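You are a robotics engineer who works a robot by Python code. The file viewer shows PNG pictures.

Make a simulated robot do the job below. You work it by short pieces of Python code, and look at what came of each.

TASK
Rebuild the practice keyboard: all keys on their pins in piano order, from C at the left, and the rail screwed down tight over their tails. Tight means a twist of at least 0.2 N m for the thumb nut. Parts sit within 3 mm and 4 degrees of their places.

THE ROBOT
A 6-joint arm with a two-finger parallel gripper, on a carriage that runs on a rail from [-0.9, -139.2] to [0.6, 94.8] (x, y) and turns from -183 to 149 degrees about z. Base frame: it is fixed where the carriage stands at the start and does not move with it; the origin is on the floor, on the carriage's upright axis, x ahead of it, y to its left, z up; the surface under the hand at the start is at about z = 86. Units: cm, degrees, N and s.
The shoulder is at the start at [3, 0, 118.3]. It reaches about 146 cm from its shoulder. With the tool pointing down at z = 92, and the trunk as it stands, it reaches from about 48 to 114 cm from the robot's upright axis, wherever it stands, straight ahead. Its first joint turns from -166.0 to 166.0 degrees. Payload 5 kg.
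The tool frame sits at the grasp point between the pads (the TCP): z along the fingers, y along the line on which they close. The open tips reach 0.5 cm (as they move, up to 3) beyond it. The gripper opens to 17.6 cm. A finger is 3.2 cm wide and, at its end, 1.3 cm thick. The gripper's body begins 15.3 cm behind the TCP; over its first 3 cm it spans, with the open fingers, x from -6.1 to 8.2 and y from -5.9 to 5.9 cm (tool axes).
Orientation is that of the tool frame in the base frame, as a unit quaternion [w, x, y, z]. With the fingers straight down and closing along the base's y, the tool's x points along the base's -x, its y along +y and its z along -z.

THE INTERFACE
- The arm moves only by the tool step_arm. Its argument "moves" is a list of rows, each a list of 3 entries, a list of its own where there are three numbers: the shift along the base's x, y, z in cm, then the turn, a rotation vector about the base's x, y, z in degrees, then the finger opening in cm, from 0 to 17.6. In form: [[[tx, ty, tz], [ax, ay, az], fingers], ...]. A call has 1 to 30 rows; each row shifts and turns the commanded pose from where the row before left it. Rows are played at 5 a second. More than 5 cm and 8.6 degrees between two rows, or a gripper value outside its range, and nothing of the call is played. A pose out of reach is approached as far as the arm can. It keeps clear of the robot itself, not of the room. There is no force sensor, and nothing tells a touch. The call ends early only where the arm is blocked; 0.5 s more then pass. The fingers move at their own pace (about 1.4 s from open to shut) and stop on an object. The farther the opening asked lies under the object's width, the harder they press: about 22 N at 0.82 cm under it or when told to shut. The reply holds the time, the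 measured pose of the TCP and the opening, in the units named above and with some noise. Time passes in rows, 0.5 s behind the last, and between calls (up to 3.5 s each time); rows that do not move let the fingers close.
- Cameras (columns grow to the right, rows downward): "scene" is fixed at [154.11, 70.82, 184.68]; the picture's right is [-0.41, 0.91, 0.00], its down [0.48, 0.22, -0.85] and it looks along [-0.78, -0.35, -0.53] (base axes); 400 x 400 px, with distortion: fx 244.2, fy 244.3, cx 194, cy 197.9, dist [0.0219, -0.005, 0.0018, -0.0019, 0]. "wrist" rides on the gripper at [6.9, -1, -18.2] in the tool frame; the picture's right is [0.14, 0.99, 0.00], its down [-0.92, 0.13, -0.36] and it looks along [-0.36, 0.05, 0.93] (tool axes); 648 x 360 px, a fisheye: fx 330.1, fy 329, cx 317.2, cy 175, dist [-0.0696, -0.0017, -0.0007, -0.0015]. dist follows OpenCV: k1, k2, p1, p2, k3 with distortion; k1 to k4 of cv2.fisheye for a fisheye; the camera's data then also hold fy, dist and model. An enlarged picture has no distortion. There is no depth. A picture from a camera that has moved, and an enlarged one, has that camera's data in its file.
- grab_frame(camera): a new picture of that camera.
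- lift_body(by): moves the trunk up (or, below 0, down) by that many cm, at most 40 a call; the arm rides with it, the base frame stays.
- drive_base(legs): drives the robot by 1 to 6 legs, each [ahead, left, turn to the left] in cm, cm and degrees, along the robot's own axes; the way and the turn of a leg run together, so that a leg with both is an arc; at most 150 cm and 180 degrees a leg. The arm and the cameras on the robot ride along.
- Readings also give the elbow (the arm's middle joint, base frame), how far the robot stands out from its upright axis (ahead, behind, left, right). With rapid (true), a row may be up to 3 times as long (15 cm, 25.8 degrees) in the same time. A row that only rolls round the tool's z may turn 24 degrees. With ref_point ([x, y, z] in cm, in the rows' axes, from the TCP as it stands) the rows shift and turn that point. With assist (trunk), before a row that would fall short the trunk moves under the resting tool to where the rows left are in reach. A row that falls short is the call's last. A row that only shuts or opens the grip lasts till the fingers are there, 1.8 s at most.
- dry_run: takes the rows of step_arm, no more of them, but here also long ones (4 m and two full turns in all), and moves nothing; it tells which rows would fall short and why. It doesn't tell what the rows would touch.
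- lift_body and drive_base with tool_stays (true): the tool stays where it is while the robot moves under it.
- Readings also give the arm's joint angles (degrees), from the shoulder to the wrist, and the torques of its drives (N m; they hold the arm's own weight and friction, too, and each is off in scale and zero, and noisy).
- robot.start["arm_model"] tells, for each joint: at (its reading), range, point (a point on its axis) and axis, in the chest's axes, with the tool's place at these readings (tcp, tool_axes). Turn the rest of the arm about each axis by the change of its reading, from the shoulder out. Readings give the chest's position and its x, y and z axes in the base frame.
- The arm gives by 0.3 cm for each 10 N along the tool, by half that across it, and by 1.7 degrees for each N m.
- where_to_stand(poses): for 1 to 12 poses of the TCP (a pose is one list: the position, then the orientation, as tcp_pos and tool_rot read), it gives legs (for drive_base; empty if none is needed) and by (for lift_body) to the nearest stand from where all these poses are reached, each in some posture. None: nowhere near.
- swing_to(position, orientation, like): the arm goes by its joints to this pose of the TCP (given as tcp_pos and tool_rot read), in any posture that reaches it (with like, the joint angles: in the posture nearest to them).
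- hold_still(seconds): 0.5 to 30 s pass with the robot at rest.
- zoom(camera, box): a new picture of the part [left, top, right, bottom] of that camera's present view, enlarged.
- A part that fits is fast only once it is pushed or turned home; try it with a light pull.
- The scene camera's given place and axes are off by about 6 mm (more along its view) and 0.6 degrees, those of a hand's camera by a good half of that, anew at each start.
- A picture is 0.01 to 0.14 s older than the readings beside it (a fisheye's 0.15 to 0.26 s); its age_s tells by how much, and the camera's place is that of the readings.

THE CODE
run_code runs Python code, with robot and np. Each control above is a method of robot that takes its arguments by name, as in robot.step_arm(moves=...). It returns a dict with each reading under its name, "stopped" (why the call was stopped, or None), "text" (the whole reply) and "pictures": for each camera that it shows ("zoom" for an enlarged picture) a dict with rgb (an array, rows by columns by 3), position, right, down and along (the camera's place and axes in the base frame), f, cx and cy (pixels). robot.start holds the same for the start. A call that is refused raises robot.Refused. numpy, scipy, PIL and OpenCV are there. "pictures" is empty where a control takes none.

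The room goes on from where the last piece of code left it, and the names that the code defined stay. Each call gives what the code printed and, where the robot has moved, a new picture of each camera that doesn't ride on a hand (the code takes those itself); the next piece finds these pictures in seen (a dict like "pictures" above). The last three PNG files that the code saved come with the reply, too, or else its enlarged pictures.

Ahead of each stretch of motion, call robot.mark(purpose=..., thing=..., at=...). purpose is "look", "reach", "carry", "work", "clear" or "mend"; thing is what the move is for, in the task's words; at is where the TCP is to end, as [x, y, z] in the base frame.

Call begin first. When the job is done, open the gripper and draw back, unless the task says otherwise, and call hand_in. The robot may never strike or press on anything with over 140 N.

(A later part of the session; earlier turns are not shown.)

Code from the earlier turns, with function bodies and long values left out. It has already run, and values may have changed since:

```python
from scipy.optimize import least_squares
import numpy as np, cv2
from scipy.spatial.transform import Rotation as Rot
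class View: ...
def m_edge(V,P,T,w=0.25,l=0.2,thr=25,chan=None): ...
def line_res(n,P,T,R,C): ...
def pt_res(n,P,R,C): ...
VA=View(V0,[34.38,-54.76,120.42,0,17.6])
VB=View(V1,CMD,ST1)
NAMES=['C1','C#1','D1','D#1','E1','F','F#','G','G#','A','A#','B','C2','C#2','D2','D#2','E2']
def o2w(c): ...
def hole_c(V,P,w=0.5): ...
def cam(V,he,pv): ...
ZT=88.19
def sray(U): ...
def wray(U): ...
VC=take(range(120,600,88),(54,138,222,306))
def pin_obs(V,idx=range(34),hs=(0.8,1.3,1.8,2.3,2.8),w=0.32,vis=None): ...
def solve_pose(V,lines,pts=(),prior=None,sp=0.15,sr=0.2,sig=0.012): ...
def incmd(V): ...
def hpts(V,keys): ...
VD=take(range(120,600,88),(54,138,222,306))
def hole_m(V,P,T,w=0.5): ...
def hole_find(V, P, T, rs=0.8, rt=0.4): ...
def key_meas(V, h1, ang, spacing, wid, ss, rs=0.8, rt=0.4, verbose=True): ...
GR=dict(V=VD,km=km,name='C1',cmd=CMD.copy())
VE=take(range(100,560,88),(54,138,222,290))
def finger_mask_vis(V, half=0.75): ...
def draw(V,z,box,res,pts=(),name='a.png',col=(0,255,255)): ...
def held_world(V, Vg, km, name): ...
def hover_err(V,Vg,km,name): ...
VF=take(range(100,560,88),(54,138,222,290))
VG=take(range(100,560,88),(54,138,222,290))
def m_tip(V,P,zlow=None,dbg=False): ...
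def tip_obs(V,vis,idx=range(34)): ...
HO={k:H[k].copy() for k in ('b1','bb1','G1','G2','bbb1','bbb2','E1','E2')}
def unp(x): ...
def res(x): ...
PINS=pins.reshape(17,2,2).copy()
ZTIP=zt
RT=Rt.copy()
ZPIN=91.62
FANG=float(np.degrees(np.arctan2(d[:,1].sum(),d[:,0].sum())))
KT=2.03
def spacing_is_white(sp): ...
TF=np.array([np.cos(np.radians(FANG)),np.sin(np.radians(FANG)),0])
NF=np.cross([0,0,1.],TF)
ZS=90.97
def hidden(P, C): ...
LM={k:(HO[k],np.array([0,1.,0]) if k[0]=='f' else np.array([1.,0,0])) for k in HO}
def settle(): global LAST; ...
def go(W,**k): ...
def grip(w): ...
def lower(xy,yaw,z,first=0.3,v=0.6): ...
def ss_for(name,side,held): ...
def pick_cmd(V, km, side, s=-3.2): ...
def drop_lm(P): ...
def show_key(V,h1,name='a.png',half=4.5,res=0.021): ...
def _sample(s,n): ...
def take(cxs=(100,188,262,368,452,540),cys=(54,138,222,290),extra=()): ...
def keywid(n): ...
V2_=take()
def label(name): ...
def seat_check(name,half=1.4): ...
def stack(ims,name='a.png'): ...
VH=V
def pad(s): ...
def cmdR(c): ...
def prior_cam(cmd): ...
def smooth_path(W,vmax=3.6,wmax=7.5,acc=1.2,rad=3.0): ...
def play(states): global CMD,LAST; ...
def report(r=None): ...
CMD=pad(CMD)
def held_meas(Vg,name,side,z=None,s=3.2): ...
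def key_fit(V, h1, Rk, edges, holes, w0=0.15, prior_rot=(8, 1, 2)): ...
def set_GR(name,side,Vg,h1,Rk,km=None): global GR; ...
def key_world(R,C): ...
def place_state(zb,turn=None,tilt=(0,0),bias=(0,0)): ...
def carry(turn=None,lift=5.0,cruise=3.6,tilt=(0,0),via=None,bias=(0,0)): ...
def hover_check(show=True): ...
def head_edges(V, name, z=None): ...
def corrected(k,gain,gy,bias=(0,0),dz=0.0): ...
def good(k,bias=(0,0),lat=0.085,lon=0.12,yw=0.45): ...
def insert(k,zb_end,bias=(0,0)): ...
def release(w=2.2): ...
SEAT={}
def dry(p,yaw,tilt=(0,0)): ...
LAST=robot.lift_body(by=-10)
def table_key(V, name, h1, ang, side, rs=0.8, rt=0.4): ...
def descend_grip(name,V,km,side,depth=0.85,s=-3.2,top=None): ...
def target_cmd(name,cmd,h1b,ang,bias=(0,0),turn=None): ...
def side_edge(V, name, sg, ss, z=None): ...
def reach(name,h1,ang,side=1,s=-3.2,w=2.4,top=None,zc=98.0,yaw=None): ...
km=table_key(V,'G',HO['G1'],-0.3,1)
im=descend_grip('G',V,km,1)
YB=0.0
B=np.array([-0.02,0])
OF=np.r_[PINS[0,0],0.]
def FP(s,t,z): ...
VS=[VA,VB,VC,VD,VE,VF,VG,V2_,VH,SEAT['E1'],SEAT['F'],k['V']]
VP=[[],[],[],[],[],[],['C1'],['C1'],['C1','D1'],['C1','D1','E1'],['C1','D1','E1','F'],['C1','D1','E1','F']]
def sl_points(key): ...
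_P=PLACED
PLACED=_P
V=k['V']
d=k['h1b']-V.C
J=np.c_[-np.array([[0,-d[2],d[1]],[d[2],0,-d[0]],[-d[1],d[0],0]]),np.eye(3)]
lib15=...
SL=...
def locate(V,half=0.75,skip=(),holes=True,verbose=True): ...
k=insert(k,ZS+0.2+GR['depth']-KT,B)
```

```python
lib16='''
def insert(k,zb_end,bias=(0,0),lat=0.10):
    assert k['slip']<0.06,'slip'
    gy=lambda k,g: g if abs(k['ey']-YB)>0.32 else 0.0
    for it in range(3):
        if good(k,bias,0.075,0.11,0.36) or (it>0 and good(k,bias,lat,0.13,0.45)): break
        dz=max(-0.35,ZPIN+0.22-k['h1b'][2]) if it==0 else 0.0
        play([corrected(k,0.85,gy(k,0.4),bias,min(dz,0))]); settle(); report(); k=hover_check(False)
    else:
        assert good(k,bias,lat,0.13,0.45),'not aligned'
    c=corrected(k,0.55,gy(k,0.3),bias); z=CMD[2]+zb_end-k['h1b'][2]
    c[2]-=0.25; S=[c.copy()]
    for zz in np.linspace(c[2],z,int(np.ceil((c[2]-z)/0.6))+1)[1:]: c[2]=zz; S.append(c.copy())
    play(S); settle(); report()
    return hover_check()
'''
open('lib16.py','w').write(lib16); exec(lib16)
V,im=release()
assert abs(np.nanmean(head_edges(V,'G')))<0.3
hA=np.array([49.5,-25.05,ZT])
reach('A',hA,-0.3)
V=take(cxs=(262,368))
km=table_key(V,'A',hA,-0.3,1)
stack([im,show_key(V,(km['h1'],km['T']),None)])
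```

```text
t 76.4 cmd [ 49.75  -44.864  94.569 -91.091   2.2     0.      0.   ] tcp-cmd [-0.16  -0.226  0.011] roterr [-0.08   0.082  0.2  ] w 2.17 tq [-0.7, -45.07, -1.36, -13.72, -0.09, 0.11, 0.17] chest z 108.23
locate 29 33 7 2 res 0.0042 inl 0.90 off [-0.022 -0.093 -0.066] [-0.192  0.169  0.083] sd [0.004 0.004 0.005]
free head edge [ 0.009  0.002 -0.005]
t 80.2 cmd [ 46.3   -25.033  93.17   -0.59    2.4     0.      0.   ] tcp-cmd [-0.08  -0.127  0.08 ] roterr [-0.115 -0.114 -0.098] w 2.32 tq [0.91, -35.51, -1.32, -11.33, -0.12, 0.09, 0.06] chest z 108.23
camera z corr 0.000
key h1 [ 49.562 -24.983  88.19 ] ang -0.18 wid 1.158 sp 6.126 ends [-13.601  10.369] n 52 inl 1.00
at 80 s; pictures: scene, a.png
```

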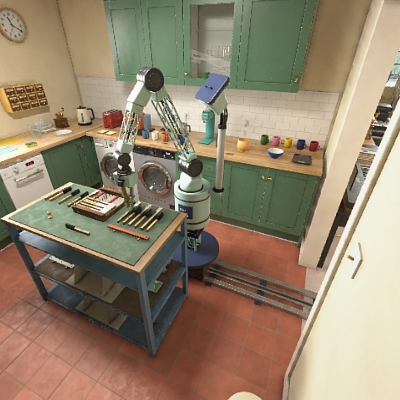

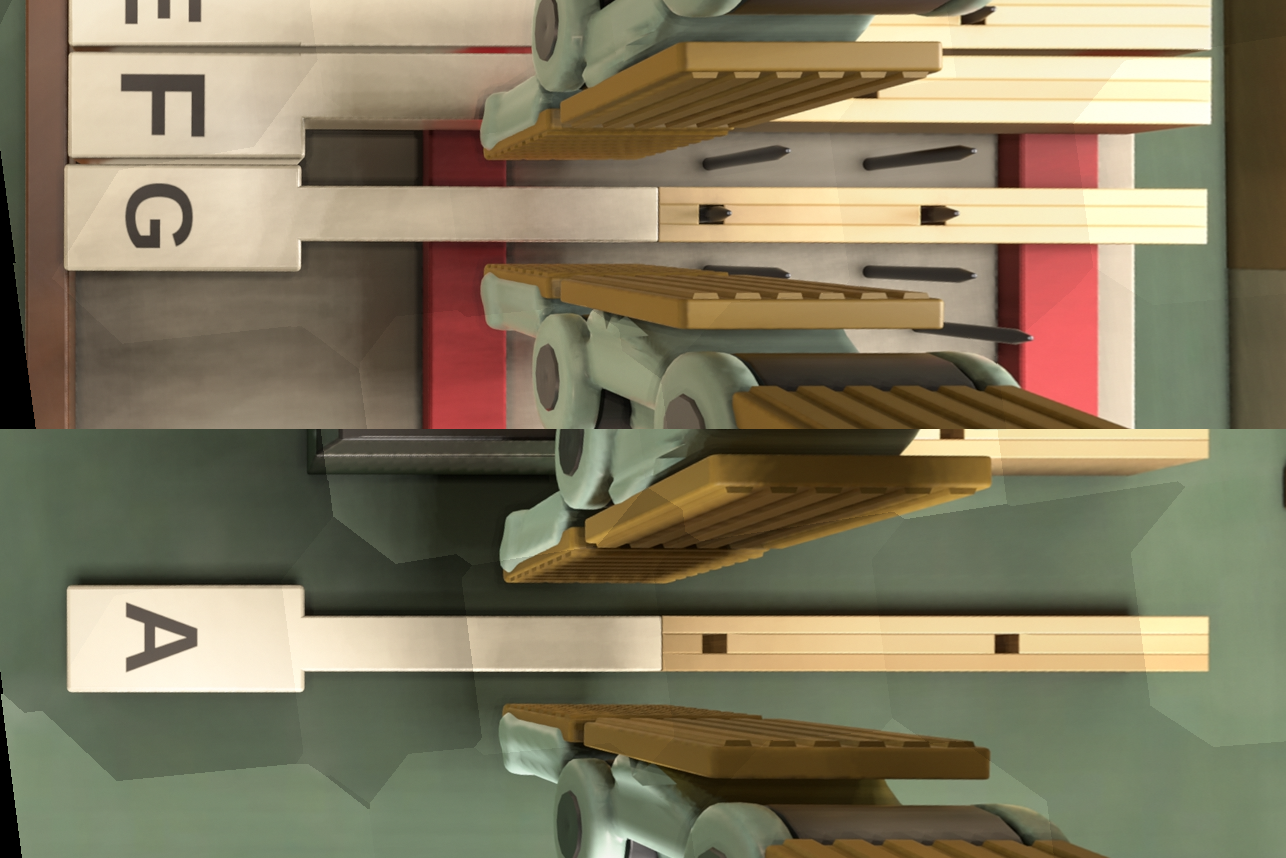

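```python
PRE=np.array([0.07,0.14])
im=descend_grip('A',V,km,1)
assert 1.05<LAST['gripper_width']<1.3 and abs(GR['depth']-0.85)<0.2
YB=0.0; B=np.array([-0.02,0])
carry(bias=B+PRE)
k=hover_check(); assert max(np.abs(np.r_[k['e1'],k['e2']]))<0.4
k=insert(k,ZS+0.2+GR['depth']-KT,B); stack([im,k['im']])
```

```text
pick corr [0.072 0.066] 0.12093739877519738 z 90.66481489312493
t 82.6 cmd [ 46.372 -24.967  90.665  -0.469   0.      0.      0.   ] tcp-cmd [-0.082 -0.223  0.115] roterr [-0.115  0.    -0.218] w 1.17 tq [1.24, -36.77, 0.59, -10.16, -0.09, 0.11, 0.21] chest z 108.23
camera z corr -0.031
key h1 [ 49.511 -24.98   88.19 ] ang -0.22 wid 1.157 sp 6.14 ends [-13.599  10.371] n 52 inl 1.00
depth 0.88 lateral in hand 0.005 along 3.15
t 86.6 cmd [ 47.134 -45.009  96.744 -91.226   0.      0.      0.   ] tcp-cmd [-0.144 -0.271  0.066] roterr [-0.082 -0.08   0.092] w 1.17 tq [0.57, -44.05, -0.93, -15.2, -0.22, 0.15, -0.01] chest z 108.23
locate 20 32 11 2 res 0.0054 inl 0.85 off [-0.117 -0.086 -0.057] [-0.297  0.097  0.078] sd [0.004 0.004 0.006]
slip [array([0.003, 0.003]), array([-0.01 , -0.006])] | err front [-0.09  -0.062] rear [-0.084 -0.062] yaw 0.08 bottom z 92.27 tilt [0.097 0.297]
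t 88.4 cmd [ 47.171 -44.974  94.5   -91.226   0.      0.      0.   ] tcp-cmd [-0.171 -0.306  0.03 ] roterr [-0.082 -0.08   0.092] w 1.17 tq [0.01, -44.0, 0.49, -13.98, -0.07, -0.09, -0.07] chest z 108.23
locate 24 32 9 1 res 0.0052 inl 0.88 off [-0.073 -0.051 -0.105] [-0.295  0.126  0.088] sd [0.005 0.005 0.007]
slip [array([0.003, 0.002]), array([-0.009, -0.01 ])] | err front [-0.019  0.008] rear [-0.011  0.008] yaw 0.09 bottom z 89.97 tilt [0.125 0.295]
at 88 s; pictures: scene, a.png
```

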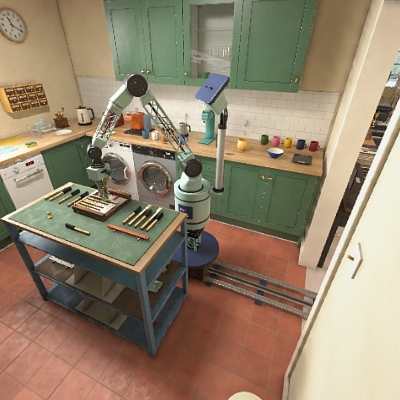

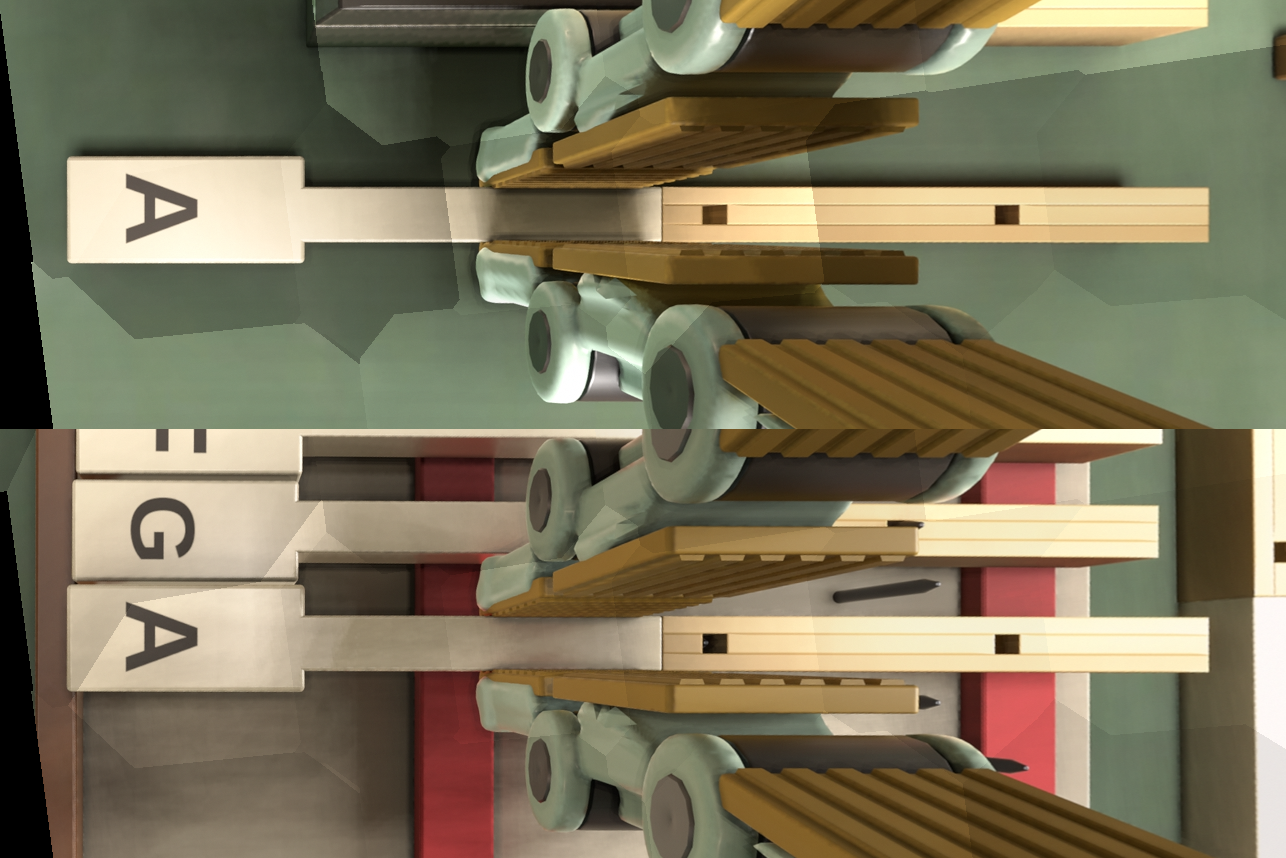

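```python
V,im=release()
assert abs(np.nanmean(head_edges(V,'A')))<0.3
hB=HO['B1']+[0.08,0.15,0]
reach('B',hB,-0.3)
V=take(cxs=(262,368))
km=table_key(V,'B',hB,-0.3,1)
stack([im,show_key(V,(km['h1'],km['T']),None)])
```

```text
t 89.8 cmd [ 47.171 -44.974  94.5   -91.226   2.2     0.      0.   ] tcp-cmd [-0.171 -0.306  0.03 ] roterr [-0.082 -0.08   0.092] w 2.17 tq [-1.59, -44.09, -0.24, -13.35, -0.09, -0.18, 0.12] chest z 108.23
locate 17 31 6 2 res 0.0074 inl 0.91 off [ 0.016 -0.03  -0.088] [-0.343  0.288  0.054] sd [0.005 0.005 0.008]
free head edge [-0.034 -0.036 -0.038]
t 93.7 cmd [ 46.076 -64.238  93.17   -0.59    2.4     0.      0.   ] tcp-cmd [-0.106 -0.312  0.12 ] roterr [ 0.113 -0.344 -0.212] w 2.36 tq [-0.76, -56.4, -3.4, -14.86, -0.36, 0.11, 0.02] chest z 108.23
camera z corr 0.055
key h1 [ 49.35  -64.274  88.19 ] ang -0.10 wid 1.401 sp 6.864 ends [-13.621  10.349] n 52 inl 1.00
at 94 s; pictures: scene, a.png
```

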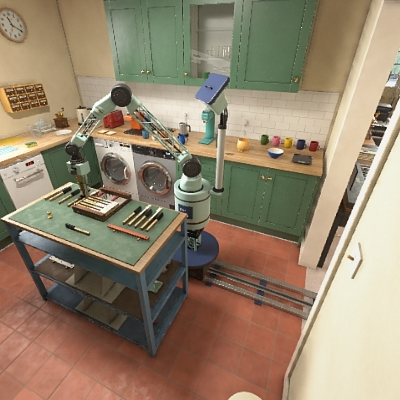

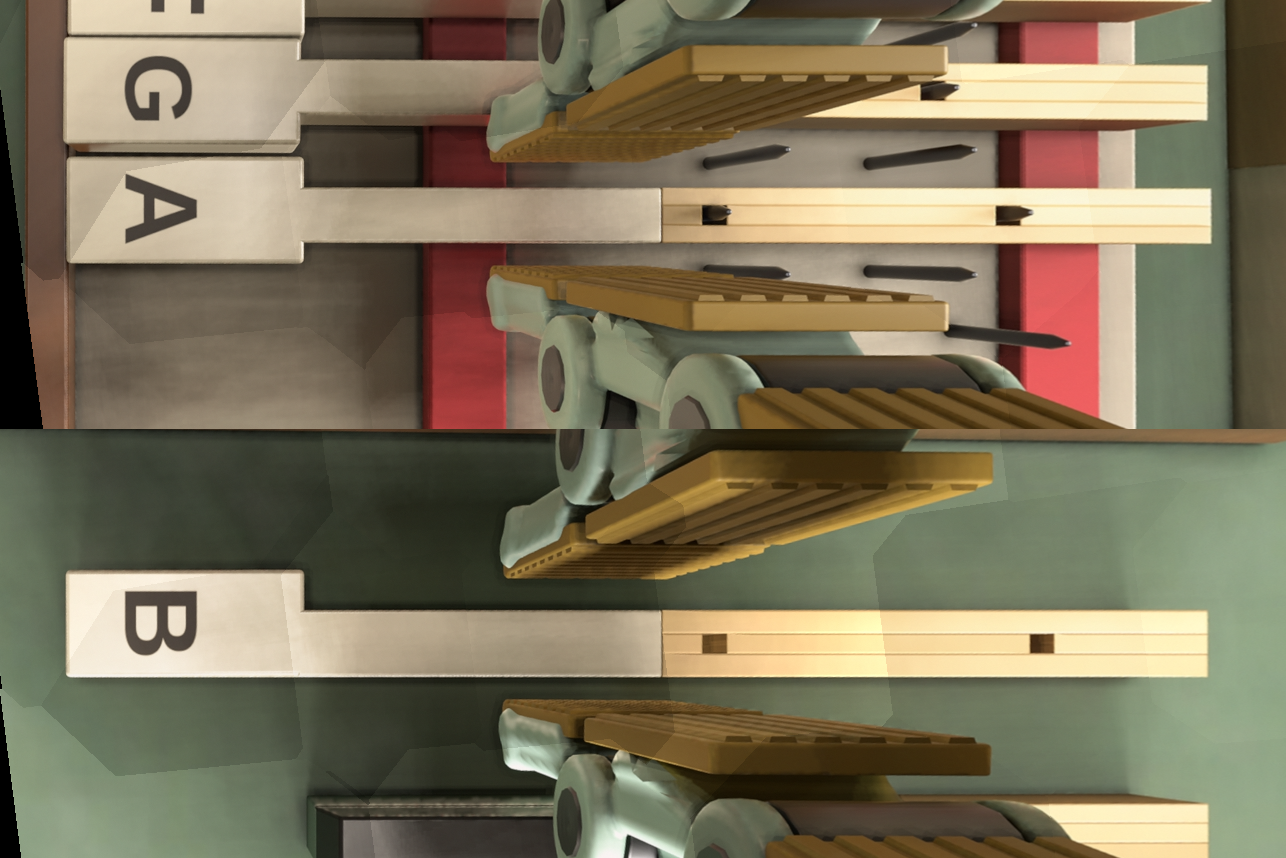

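```python
PRE=np.array([0.085,0.15])
im=descend_grip('B',V,km,1)
assert 1.3<LAST['gripper_width']<1.5 and abs(GR['depth']-0.85)<0.2
YB=0.0; B=np.array([-0.02,0])
carry(bias=B+PRE,lift=8.0)
k=hover_check(); assert max(np.abs(np.r_[k['e1'],k['e2']]))<0.4
k=insert(k,ZS+0.2+GR['depth']-KT,B); stack([im,k['im']])
```

```text
pick corr [ 0.084 -0.025] 0.19696361415017805 z 90.60994834443606
t 96.1 cmd [ 46.16  -64.263  90.61   -0.393   0.      0.      0.   ] tcp-cmd [-0.21  -0.167  0.13 ] roterr [ 0.228 -0.23   0.164] w 1.41 tq [-1.09, -54.92, -0.47, -15.18, -0.3, 0.13, 0.11] chest z 108.23
camera z corr -0.025
key h1 [ 49.322 -64.276  88.19 ] ang -0.36 wid 1.409 sp 6.869 ends [-13.621  10.349] n 52 inl 1.00
depth 0.87 lateral in hand 0.012 along 3.17
t 100.4 cmd [ 44.474 -44.922  96.75  -91.014   0.      0.      0.   ] tcp-cmd [-0.094 -0.078  0.09 ] roterr [-0.083 -0.242  0.527] w 1.41 tq [0.2, -41.45, -1.2, -13.58, -0.36, 0.07, 0.15] chest z 108.23
locate 3 29 6 1 res 0.0086 inl 0.76 off [-0.096 -0.027 -0.063] [-0.097 -0.085  0.328] sd [0.006 0.006 0.01 ]
slip [array([0.006, 0.008]), array([-0.019,  0.009])] | err front [0.061 0.089] rear [0.101 0.088] yaw 0.33 bottom z 92.23 tilt [-0.086  0.097]
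t 101.5 cmd [ 44.403 -44.998  96.4   -91.145   0.      0.      0.   ] tcp-cmd [-0.033  0.068  0.17 ] roterr [-0.082 -0.08   0.092] w 1.41 tq [-1.22, -41.42, -1.79, -14.22, -0.14, 0.27, 0.09] chest z 108.23
locate 1 29 7 2 res 0.0071 inl 0.71 off [-0.114 -0.005 -0.045] [-0.072 -0.161  0.001] sd [0.008 0.006 0.011]
slip [array([0.006, 0.008]), array([-0.017,  0.01 ])] | err front [-0.064  0.042] rear [-0.079  0.042] yaw -0.13 bottom z 91.89 tilt [-0.161  0.072]
t 103.2 cmd [ 44.431 -45.021  94.525 -91.145   0.      0.      0.   ] tcp-cmd [ 0.039 -0.039  0.145] roterr [-0.082 -0.08   0.092] w 1.41 tq [0.19, -43.35, -1.73, -11.53, -0.47, 0.03, -0.03] chest z 108.23
locate 5 28 7 2 res 0.0133 inl 0.71 off [ 0.018 -0.047 -0.033] [-0.13   0.114 -0.057] sd [0.006 0.007 0.016]
slip [array([0.006, 0.009]), array([-0.017,  0.014])] | err front [-0.023 -0.047] rear [-0.045 -0.046] yaw -0.19 bottom z 90.03 tilt [0.114 0.129]
at 103 s; pictures: scene, a.png
```

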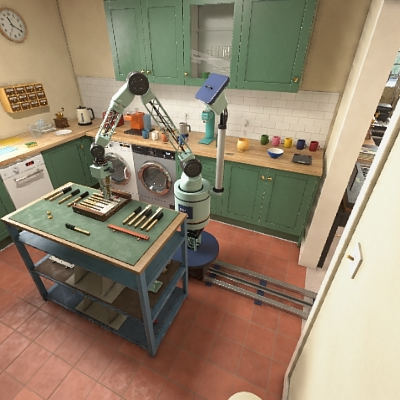

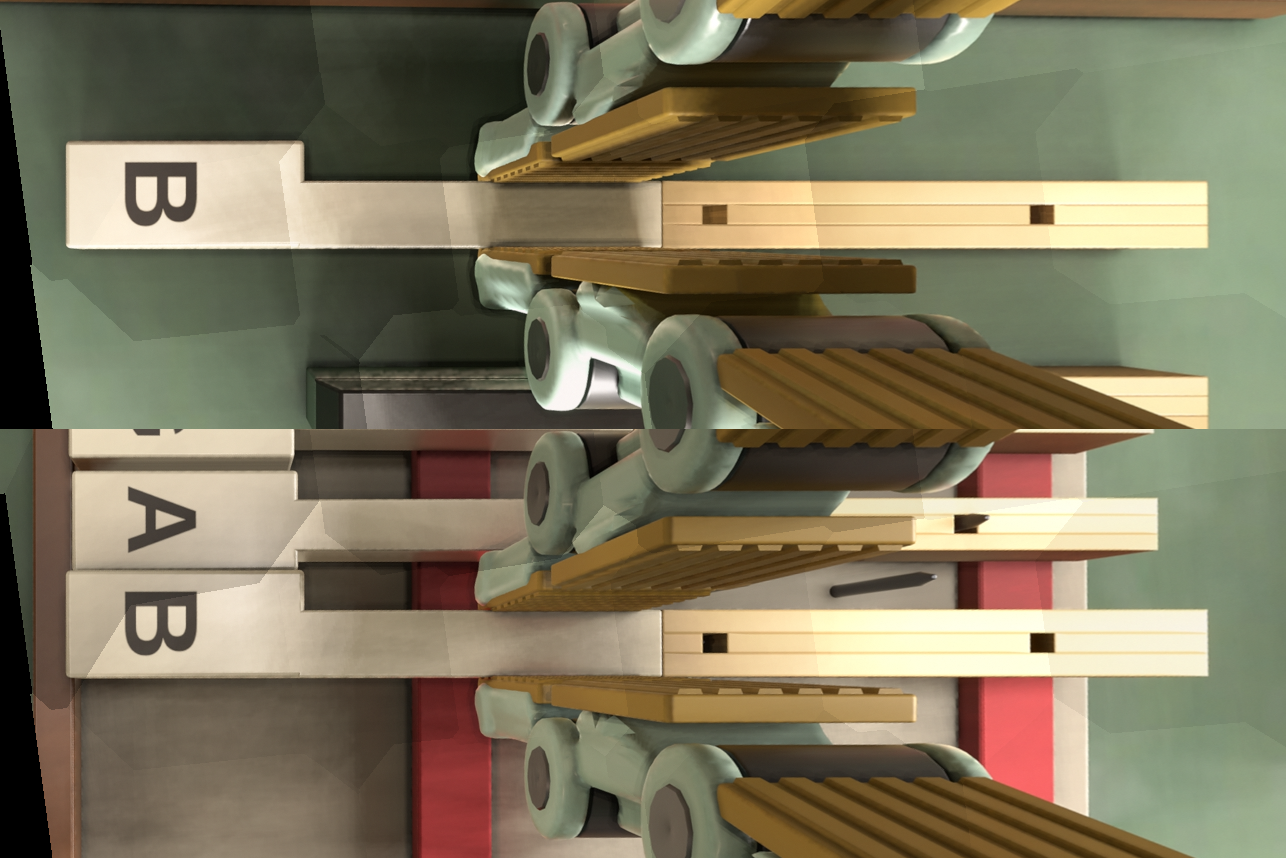

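```python
kB=k
V,im=release()
def diag(V,half=0.75,name='b.png'):
    fv=finger_mask_vis(V,half); ok=lambda P:(P-V.C)@V.R[:,2]>5 and fv(P)
    for key in SL:
        pts,D=sl_points(key); vals=[]
        for P in pts:
            if ok(P) and not hidden(P,V.C):
                m=m_edge(V,P,D,w=0.2,l=0.2,thr=18)
                if m is not None: vals.append((V.back(m,P[2])-OF)@(TF if SL[key][0]=='s' else NF)-SL[key][1])
        print(key,np.round(vals,2))
    T_=tip_obs(V,ok)
    print([(NAMES[o[2]//2],o[2]%2,np.round((V.back(o[1],ZTIP)-o[0])[:2],3)) for o in T_])
    draw(V,ZS,(32,64,-61,-33),0.025,[o[0] for o in T_],name)
diag(kB['V']); stack([im])
```

```text
t 104.5 cmd [ 44.431 -45.021  94.525 -91.145   2.2     0.      0.   ] tcp-cmd [ 0.039 -0.029  0.135] roterr [-0.082 -0.08   0.092] w 2.18 tq [0.25, -43.06, -0.88, -13.95, -0.17, -0.01, 0.28] chest z 108.23
locate 5 25 5 2 res 0.0121 inl 0.68 off [ 0.061 -0.018 -0.019] [-0.176  0.188 -0.069] sd [0.006 0.008 0.013]
free head edge [-0.155 -0.138 -0.122]
ff_back [-0.01 -0.01 -0.01 -0.01 -0.  ]
ff_front [0.07 0.07 0.07 0.07 0.07]
fb_back []
R_in [-0.07 -0.08 -0.08 -0.09 -0.09  0.    0.   -0.09  0.11]
R_out [ 0.01  0.06  0.06 -0.21 -0.21 -0.19 -0.17 -0.16 -0.14 -0.13 -0.11 -0.1  -0.21]
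L_out [-0.01 -0.01 -0.01 -0.02 -0.02 -0.02 -0.02 -0.02 -0.02 -0.03 -0.03 -0.03 -0.02 -0.04 -0.04 -0.04]
[('C1', 0, array([0.01 , 0.004])), ('C1', 1, array([0.01 , 0.013])), ('D1', 0, array([0.026, 0.003])), ('D1', 1, array([0.021, 0.004])), ('E1', 0, array([ 0.041, -0.01 ])), ('F', 0, array([0.039, 0.001])), ('E2', 0, array([-0.008, -0.009]))]
at 105 s; pictures: scene, b.png, a.png
```

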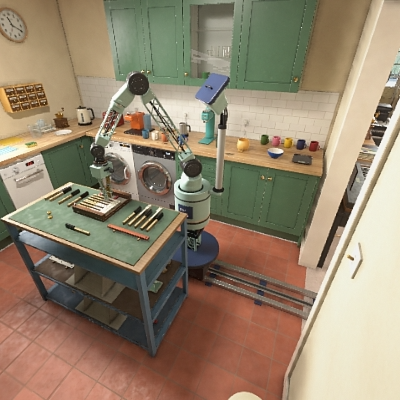

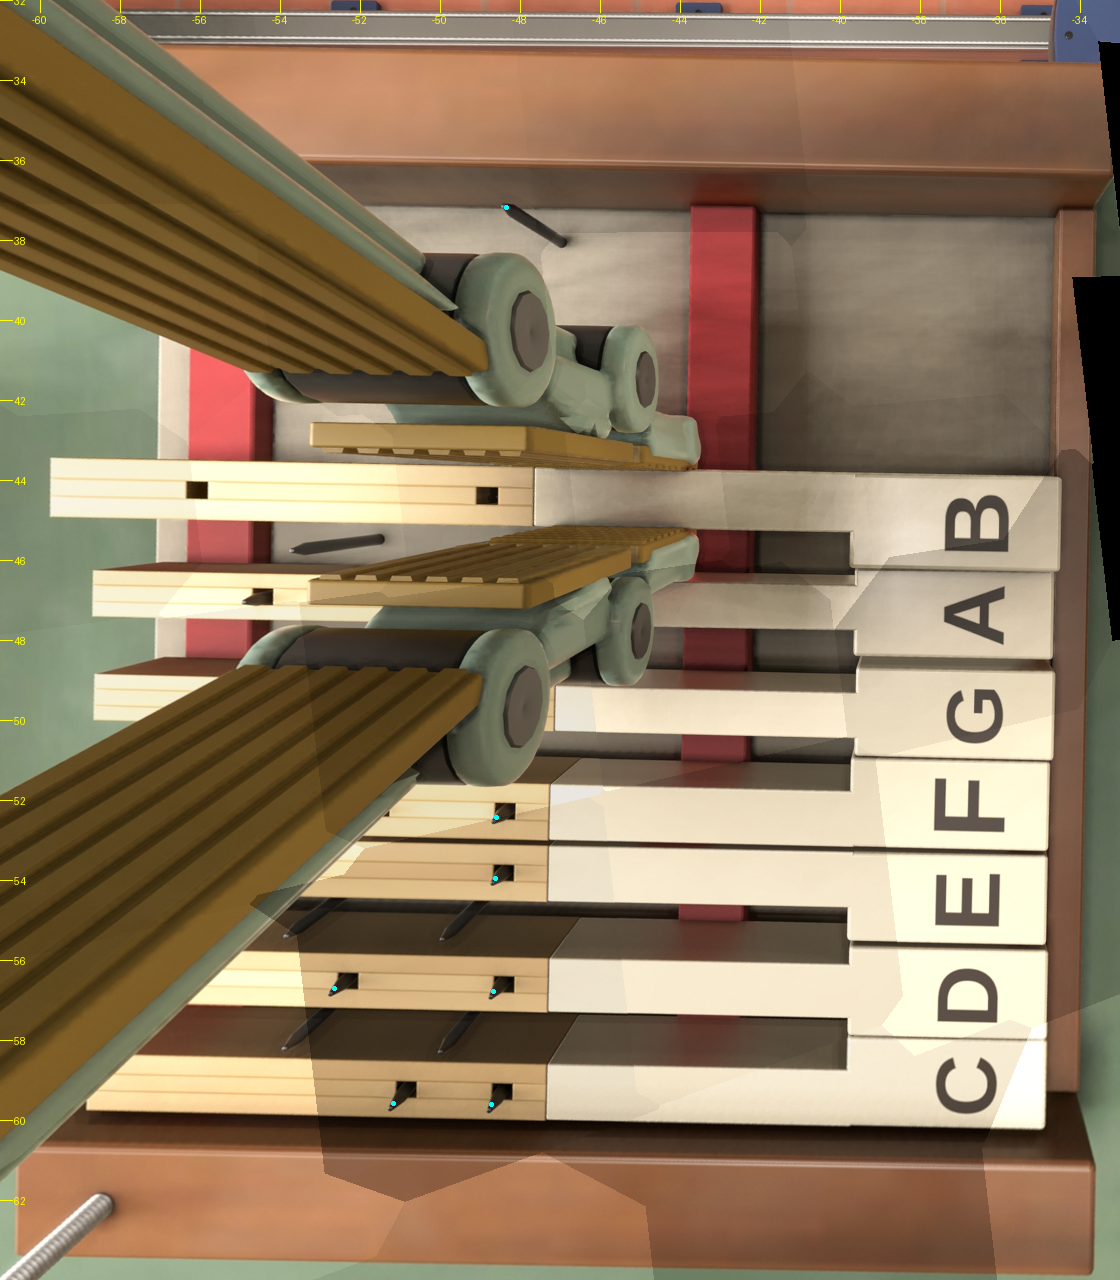

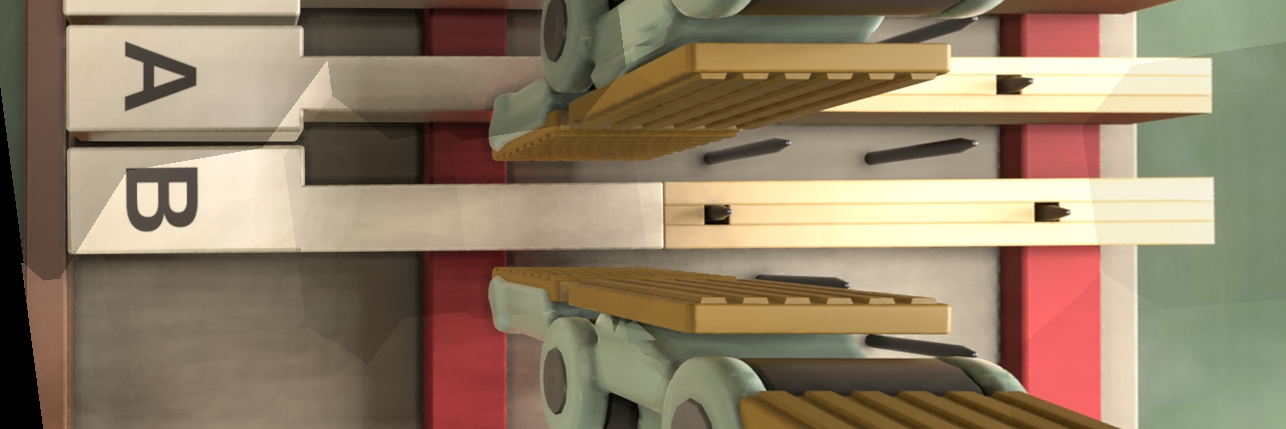

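```python
lib17='''
SL={'ff_back':('s',-3.79,88.9),'fb_back':('s',9.82,88.9),'L_out':('t',3.65,91.72)}
def solve_pose2(V,lines,lsig,pts,psig,prior,sp=0.1,sr=0.2):
    R0_,C0_=prior
    LP=np.array([o[0] for o in lines]).reshape(-1,3);LT=np.array([o[1] for o in lines],float).reshape(-1,3);Ln=np.array([o[2] for o in lines]).reshape(-1,2)
    PP=np.array([o[0] for o in pts]).reshape(-1,3);Pn=np.array([o[1] for o in pts]).reshape(-1,2)
    lsig=np.array(lsig);psig=np.array(psig)
    def f(x):
        R=Rot.from_rotvec(x[:3]).as_matrix()@R0_; C=C0_+x[3:]
        return np.concatenate([x[:3]/np.radians(sr),x[3:]/sp,(pt_res(Pn,PP,R,C)/psig[:,None]).ravel(),line_res(Ln,LP,LT,R,C)/lsig])
    x0=np.r_[Rot.from_matrix(V.R@R0_.T).as_rotvec(),V.C-C0_]
    s=least_squares(f,x0,loss='soft_l1',x_scale=[.002]*3+[.05]*3)
    s=least_squares(f,s.x,loss='cauchy',f_scale=1.5,x_scale=[.002]*3+[.05]*3)
    V.R=Rot.from_rotvec(s.x[:3]).as_matrix()@R0_; V.C=C0_+s.x[3:]; V.cov=np.linalg.inv(s.jac.T@s.jac)
    r=np.abs(s.fun[6:]); return np.median(r),np.mean(r<3)
def locate(V,half=0.75,skip=(),holes=True,verbose=True):
    fv=finger_mask_vis(V,half); pr=prior_cam(V.cmd)
    infront=lambda P:(P-V.C)@V.R[:,2]>5
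    idx=[i for i in range(34) if NAMES[i//2] not in skip]
    front=(V.C-OF)@TF<-4 and -24<(V.C-OF)@NF<2
    for it in range(4):
        ok=(lambda P:infront(P) and fv(P)) if it<2 else infront
        gate=[0.5,0.2,0.1,0.05][it]
        L=pin_obs(V,idx,hs=(0.8,1.4,2.0,2.5,2.9),w=0.45 if it==0 else 0.3,vis=lambda P:ok(P) and not hidden(P,V.C))
        L=[o for o in L if abs(line_res(o[2][None],o[0][None],np.array([o[1]]),V.R,V.C)[0])<gate]; nl=len(L)
        Tp=[o[:2] for o in tip_obs(V,lambda P:ok(P) and not hidden(P-[0,0,.4],V.C),idx)]
        Tp=[o for o in Tp if np.abs(pt_res(o[1][None],o[0][None],V.R,V.C)).max()<gate]
        for key in SL:
            if SL[key][0]=='s' and not front: continue
            pts,D=sl_points(key)
            for P in pts[::2]:
                if infront(P) and fv(P) and not hidden(P,V.C):
                    m=m_edge(V,P,D,w=0.3 if it==0 else 0.12,l=0.2,thr=18)
                    if m is not None: L.append((P,D,m))
        Hs=[]
        if holes:
            for k,(P,T) in LM.items():
                if infront(P) and fv(P):
                    h=hole_find(V,P,T,0.3,0.3)
                    if h is not None: Hs.append((P,V.n(h)))
        st=solve_pose2(V,L,[0.01]*nl+[0.03]*(len(L)-nl),Tp+Hs,[0.01]*len(Tp)+[0.04]*len(Hs),pr)
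    d=V.R@RT.T@np.array([-10.2,0.75,22.5]); J=np.c_[-np.array([[0,-d[2],d[1]],[d[2],0,-d[0]],[-d[1],d[0],0]]),np.eye(3)]
    V.sd=np.sqrt(np.diag(J@V.cov@J.T))
    if verbose: print('locate',nl,len(L)-nl,len(Tp),len(Hs),'res %.2f inl %.2f'%st,'off',V.C-pr[1],np.degrees(Rot.from_matrix(V.R@pr[0].T).as_rotvec()),'sd',V.sd)
    return V
'''
open('lib17.py','w').write(lib17); exec(lib17)
PLACED.remove('B'); V=kB['V']; V.R,V.C=prior_cam(V.cmd); locate(V); kk=key_world(V.R,V.C); print(kk['h1b'][:2]-PINS[11,0],kk['ang']-FANG); diag(V)
PLACED.append('B'); V=SEAT['B']; V.R,V.C=prior_cam(V.cmd); locate(V,1.4); print(head_edges(V,'B'),side_edge(V,'B',-1,[-12,-9,-7,-5.5,2,4,7,9.5]))
```

```text
locate 10 11 9 2 res 0.39 inl 1.00 off [-0.092 -0.046 -0.089] [-0.18  -0.088  0.001] sd [0.005 0.006 0.014]
[-0.043 -0.065] -0.13002924534060867
ff_back [-0.  0.  0.  0.  0.]
fb_back []
L_out [-0.04 -0.04 -0.04 -0.04 -0.03 -0.03 -0.03 -0.03 -0.03 -0.03 -0.03 -0.03 -0.02 -0.03 -0.03 -0.03]
[('C1', 0, array([-0.008, -0.002])), ('C1', 1, array([-0.004,  0.005])), ('D1', 0, array([ 0.001, -0.001])), ('D1', 1, array([ 0.002, -0.002])), ('E1', 0, array([ 0.012, -0.015])), ('F', 0, array([ 0.01 , -0.004])), ('E2', 0, array([-0.011, -0.   ]))]
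locate 23 10 10 2 res 0.35 inl 0.96 off [-0.113 -0.069 -0.084] [-0.126 -0.123  0.024] sd [0.003 0.006 0.013]
[-0.215 -0.196 -0.177] [-0.099 -0.06  -0.118 -0.112 -0.031 -0.011  0.017  0.047]
at 105 s; pictures: b.png
```

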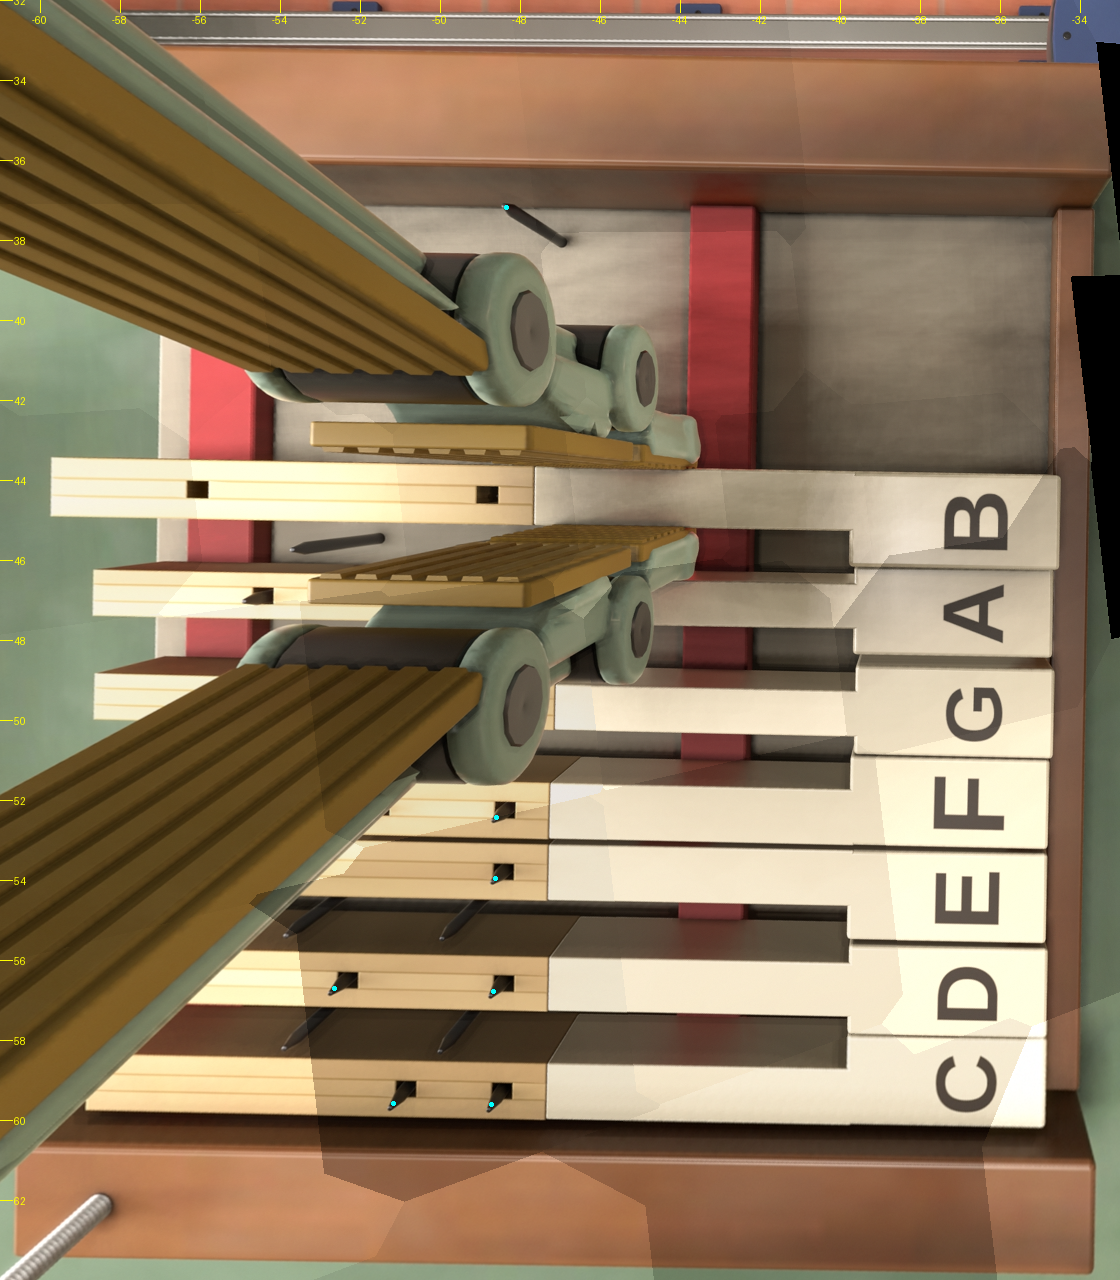

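```python
hC=np.array([49.62,-6.85,ZT])
reach('C2',hC,-0.3)
V=take(cxs=(262,368))
km=table_key(V,'C2',hC,-0.3,1)
stack([show_key(V,(km['h1'],km['T']),None)])
im=descend_grip('C2',V,km,1)
assert 1.3<LAST['gripper_width']<1.5 and abs(GR['depth']-0.85)<0.2
YB=0.62; B=np.array([-0.035,0]); PRE=np.array([0.08,0.14])
carry(bias=B+PRE)
k=hover_check(); stack([im,k['im']])
```

```text
t 108.6 cmd [46.42  -6.833 93.17  -0.59   2.4    0.     0.   ] tcp-cmd [-0.08  -0.127  0.03 ] roterr [ 0.115  0.114 -0.098] w 2.41 tq [-0.67, -29.02, -0.6, -8.26, -0.2, -0.14, 0.09] chest z 108.23
camera z corr 0.002
key h1 [49.705 -6.87  88.19 ] ang -0.22 wid 1.402 sp 2.395 ends [-13.602  10.368] n 52 inl 1.00
pick corr [ 0.095 -0.018] 0.08377193434785113 z 90.66261175965101
t 110.7 cmd [46.515 -6.852 90.663 -0.506  0.     0.     0.   ] tcp-cmd [-0.175 -0.148  0.047] roterr [ 0.115  0.114 -0.181] w 1.4 tq [0.26, -32.48, -2.11, -7.01, -0.29, 0.07, 0.1] chest z 108.23
camera z corr -0.107
key h1 [49.697 -6.867 88.19 ] ang -0.33 wid 1.404 sp 2.4 ends [-13.594  10.376] n 52 inl 1.00
depth 0.96 lateral in hand 0.010 along 3.19
t 114.7 cmd [ 42.913 -44.882  96.668 -90.532   0.      0.      0.   ] tcp-cmd [-0.043 -0.108 -0.048] roterr [-0.082 -0.243  0.37 ] w 1.4 tq [1.47, -41.79, -0.52, -14.16, -0.23, -0.07, -0.03] chest z 108.23
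locate 5 10 9 2 res 0.46 inl 1.00 off [-0.129 -0.031 -0.051] [-0.299 -0.136  0.223] sd [0.009 0.011 0.019]
slip [array([0.001, 0.005]), array([0.001, 0.003])] | err front [-0.003 -0.005] rear [ 0.031 -0.005] yaw 0.84 bottom z 92.27 tilt [-0.137  0.299]
at 115 s; pictures: scene, a.png
```

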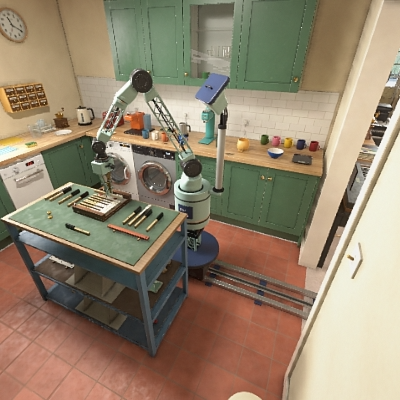

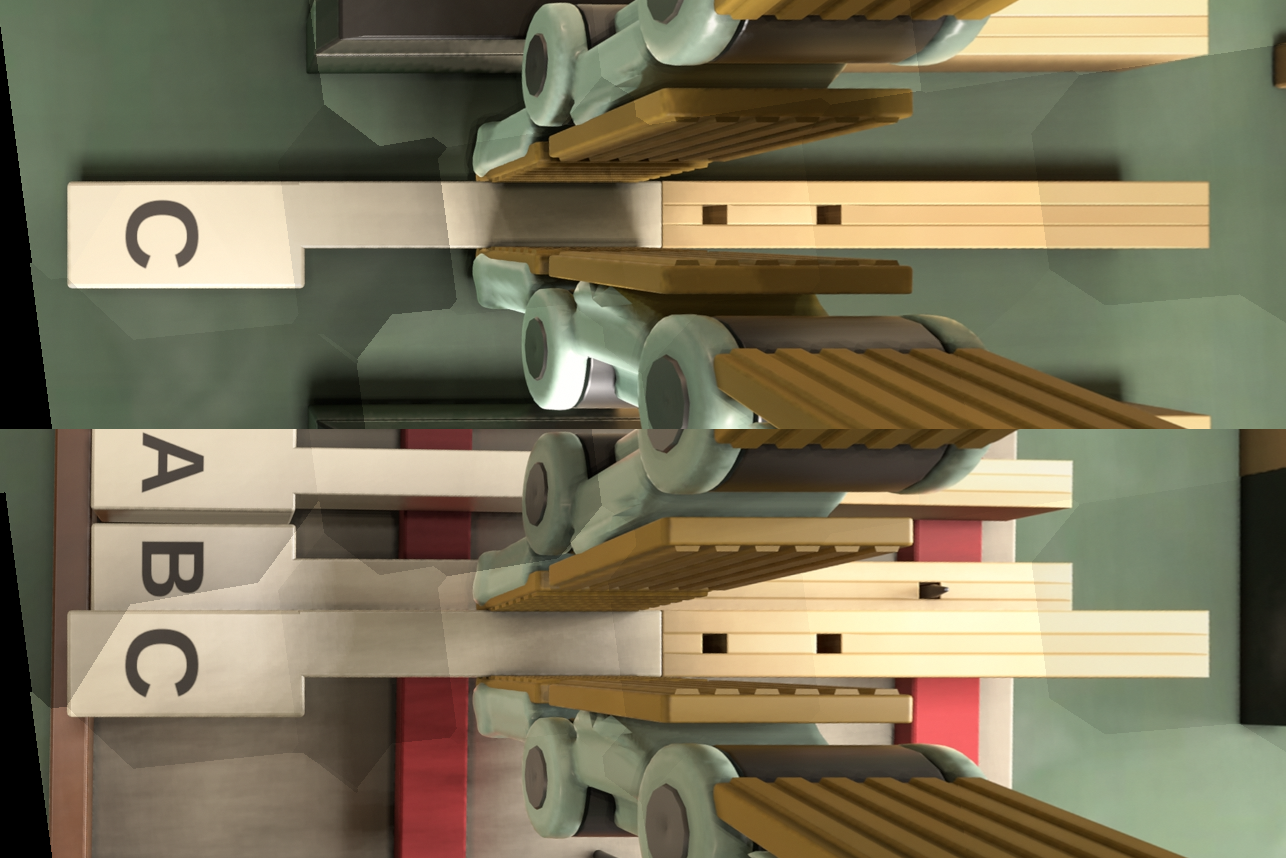

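```python
def sink(k,zb_end,shift,dyaw=0.0):
    c=CMD.copy(); c[:2]+=shift; c[3]+=dyaw; z=CMD[2]+zb_end-k['h1b'][2]
    c[2]-=0.25; S=[c.copy()]
    for zz in np.linspace(c[2],z,int(np.ceil((c[2]-z)/0.6))+1)[1:]: c[2]=zz; S.append(c.copy())
    play(S); settle(); report()
    return hover_check()
k=sink(k,ZS+0.2+GR['depth']-KT,np.array([-0.05,0.0])); stack([k['im']])
```

```text
t 116.4 cmd [ 42.863 -44.882  94.491 -90.532   0.      0.      0.   ] tcp-cmd [ 0.087 -0.218  0.159] roterr [-0.002 -0.324  0.37 ] w 1.4 tq [1.46, -43.51, -1.82, -12.42, -0.44, 0.24, 0.06] chest z 108.23
locate 2 10 9 1 res 0.46 inl 0.97 off [-0.175 -0.059 -0.082] [-0.199 -0.225  0.328] sd [0.007 0.013 0.021]
slip [array([0.001, 0.004]), array([0.001, 0.003])] | err front [-0.045  0.008] rear [-0.007  0.008] yaw 0.95 bottom z 90.05 tilt [-0.225  0.198]
at 116 s; pictures: scene, a.png
```

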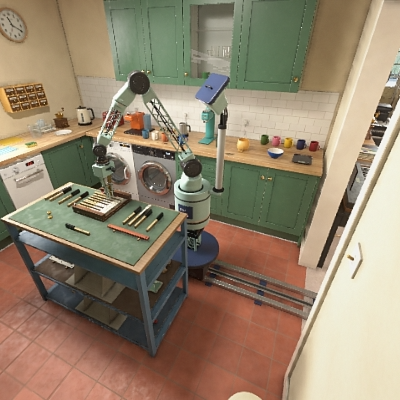

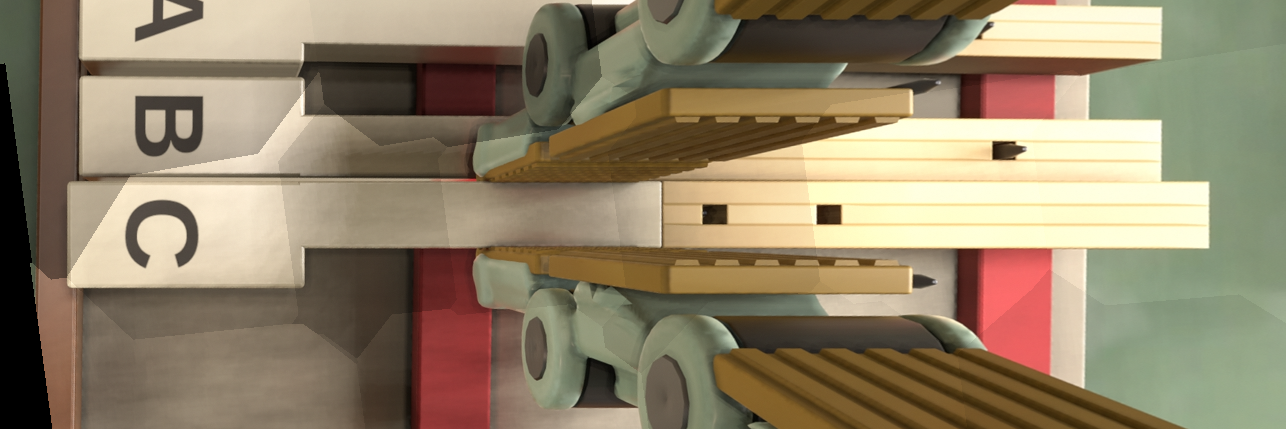

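```python
robot.mark(purpose='work',thing='C key',at=[float(v) for v in CMD[:3]])
c=CMD.copy(); c[0]+=0.09; c[3]-=0.42
play([c]); settle(); report(); k=hover_check()
V,im=release(); print(side_edge(V,'C2',-1,[-7,-5.5,2,4,7,9.5])); stack([k['im'],im])
```

```text
t 117.5 cmd [ 42.953 -44.882  94.491 -90.952   0.      0.      0.   ] tcp-cmd [ 0.047 -0.228  0.149] roterr [-0.082 -0.08   0.142] w 1.4 tq [1.57, -41.21, -1.01, -11.78, -0.33, 0.32, 0.08] chest z 108.23
locate 4 10 10 1 res 0.37 inl 0.92 off [-0.164 -0.054 -0.096] [-0.251 -0.143  0.043] sd [0.006 0.012 0.02 ]
slip [array([0.001, 0.005]), array([0.001, 0.004])] | err front [-0.05  -0.012] rear [-0.042 -0.012] yaw 0.24 bottom z 90.04 tilt [-0.143  0.251]
t 118.7 cmd [ 42.953 -44.882  94.491 -90.952   2.2     0.      0.   ] tcp-cmd [-0.133 -0.088  0.109] roterr [-0.163 -0.161  0.142] w 2.19 tq [0.07, -42.77, -1.61, -12.72, -0.45, -0.08, 0.01] chest z 108.23
locate 13 10 11 1 res 0.36 inl 0.94 off [-0.151 -0.05  -0.081] [-0.263 -0.131  0.002] sd [0.005 0.009 0.015]
free head edge [0.031 0.028 0.023]
[ 0.025  0.023  0.02   0.011 -0.005 -0.003]
at 119 s; pictures: scene, a.png
```

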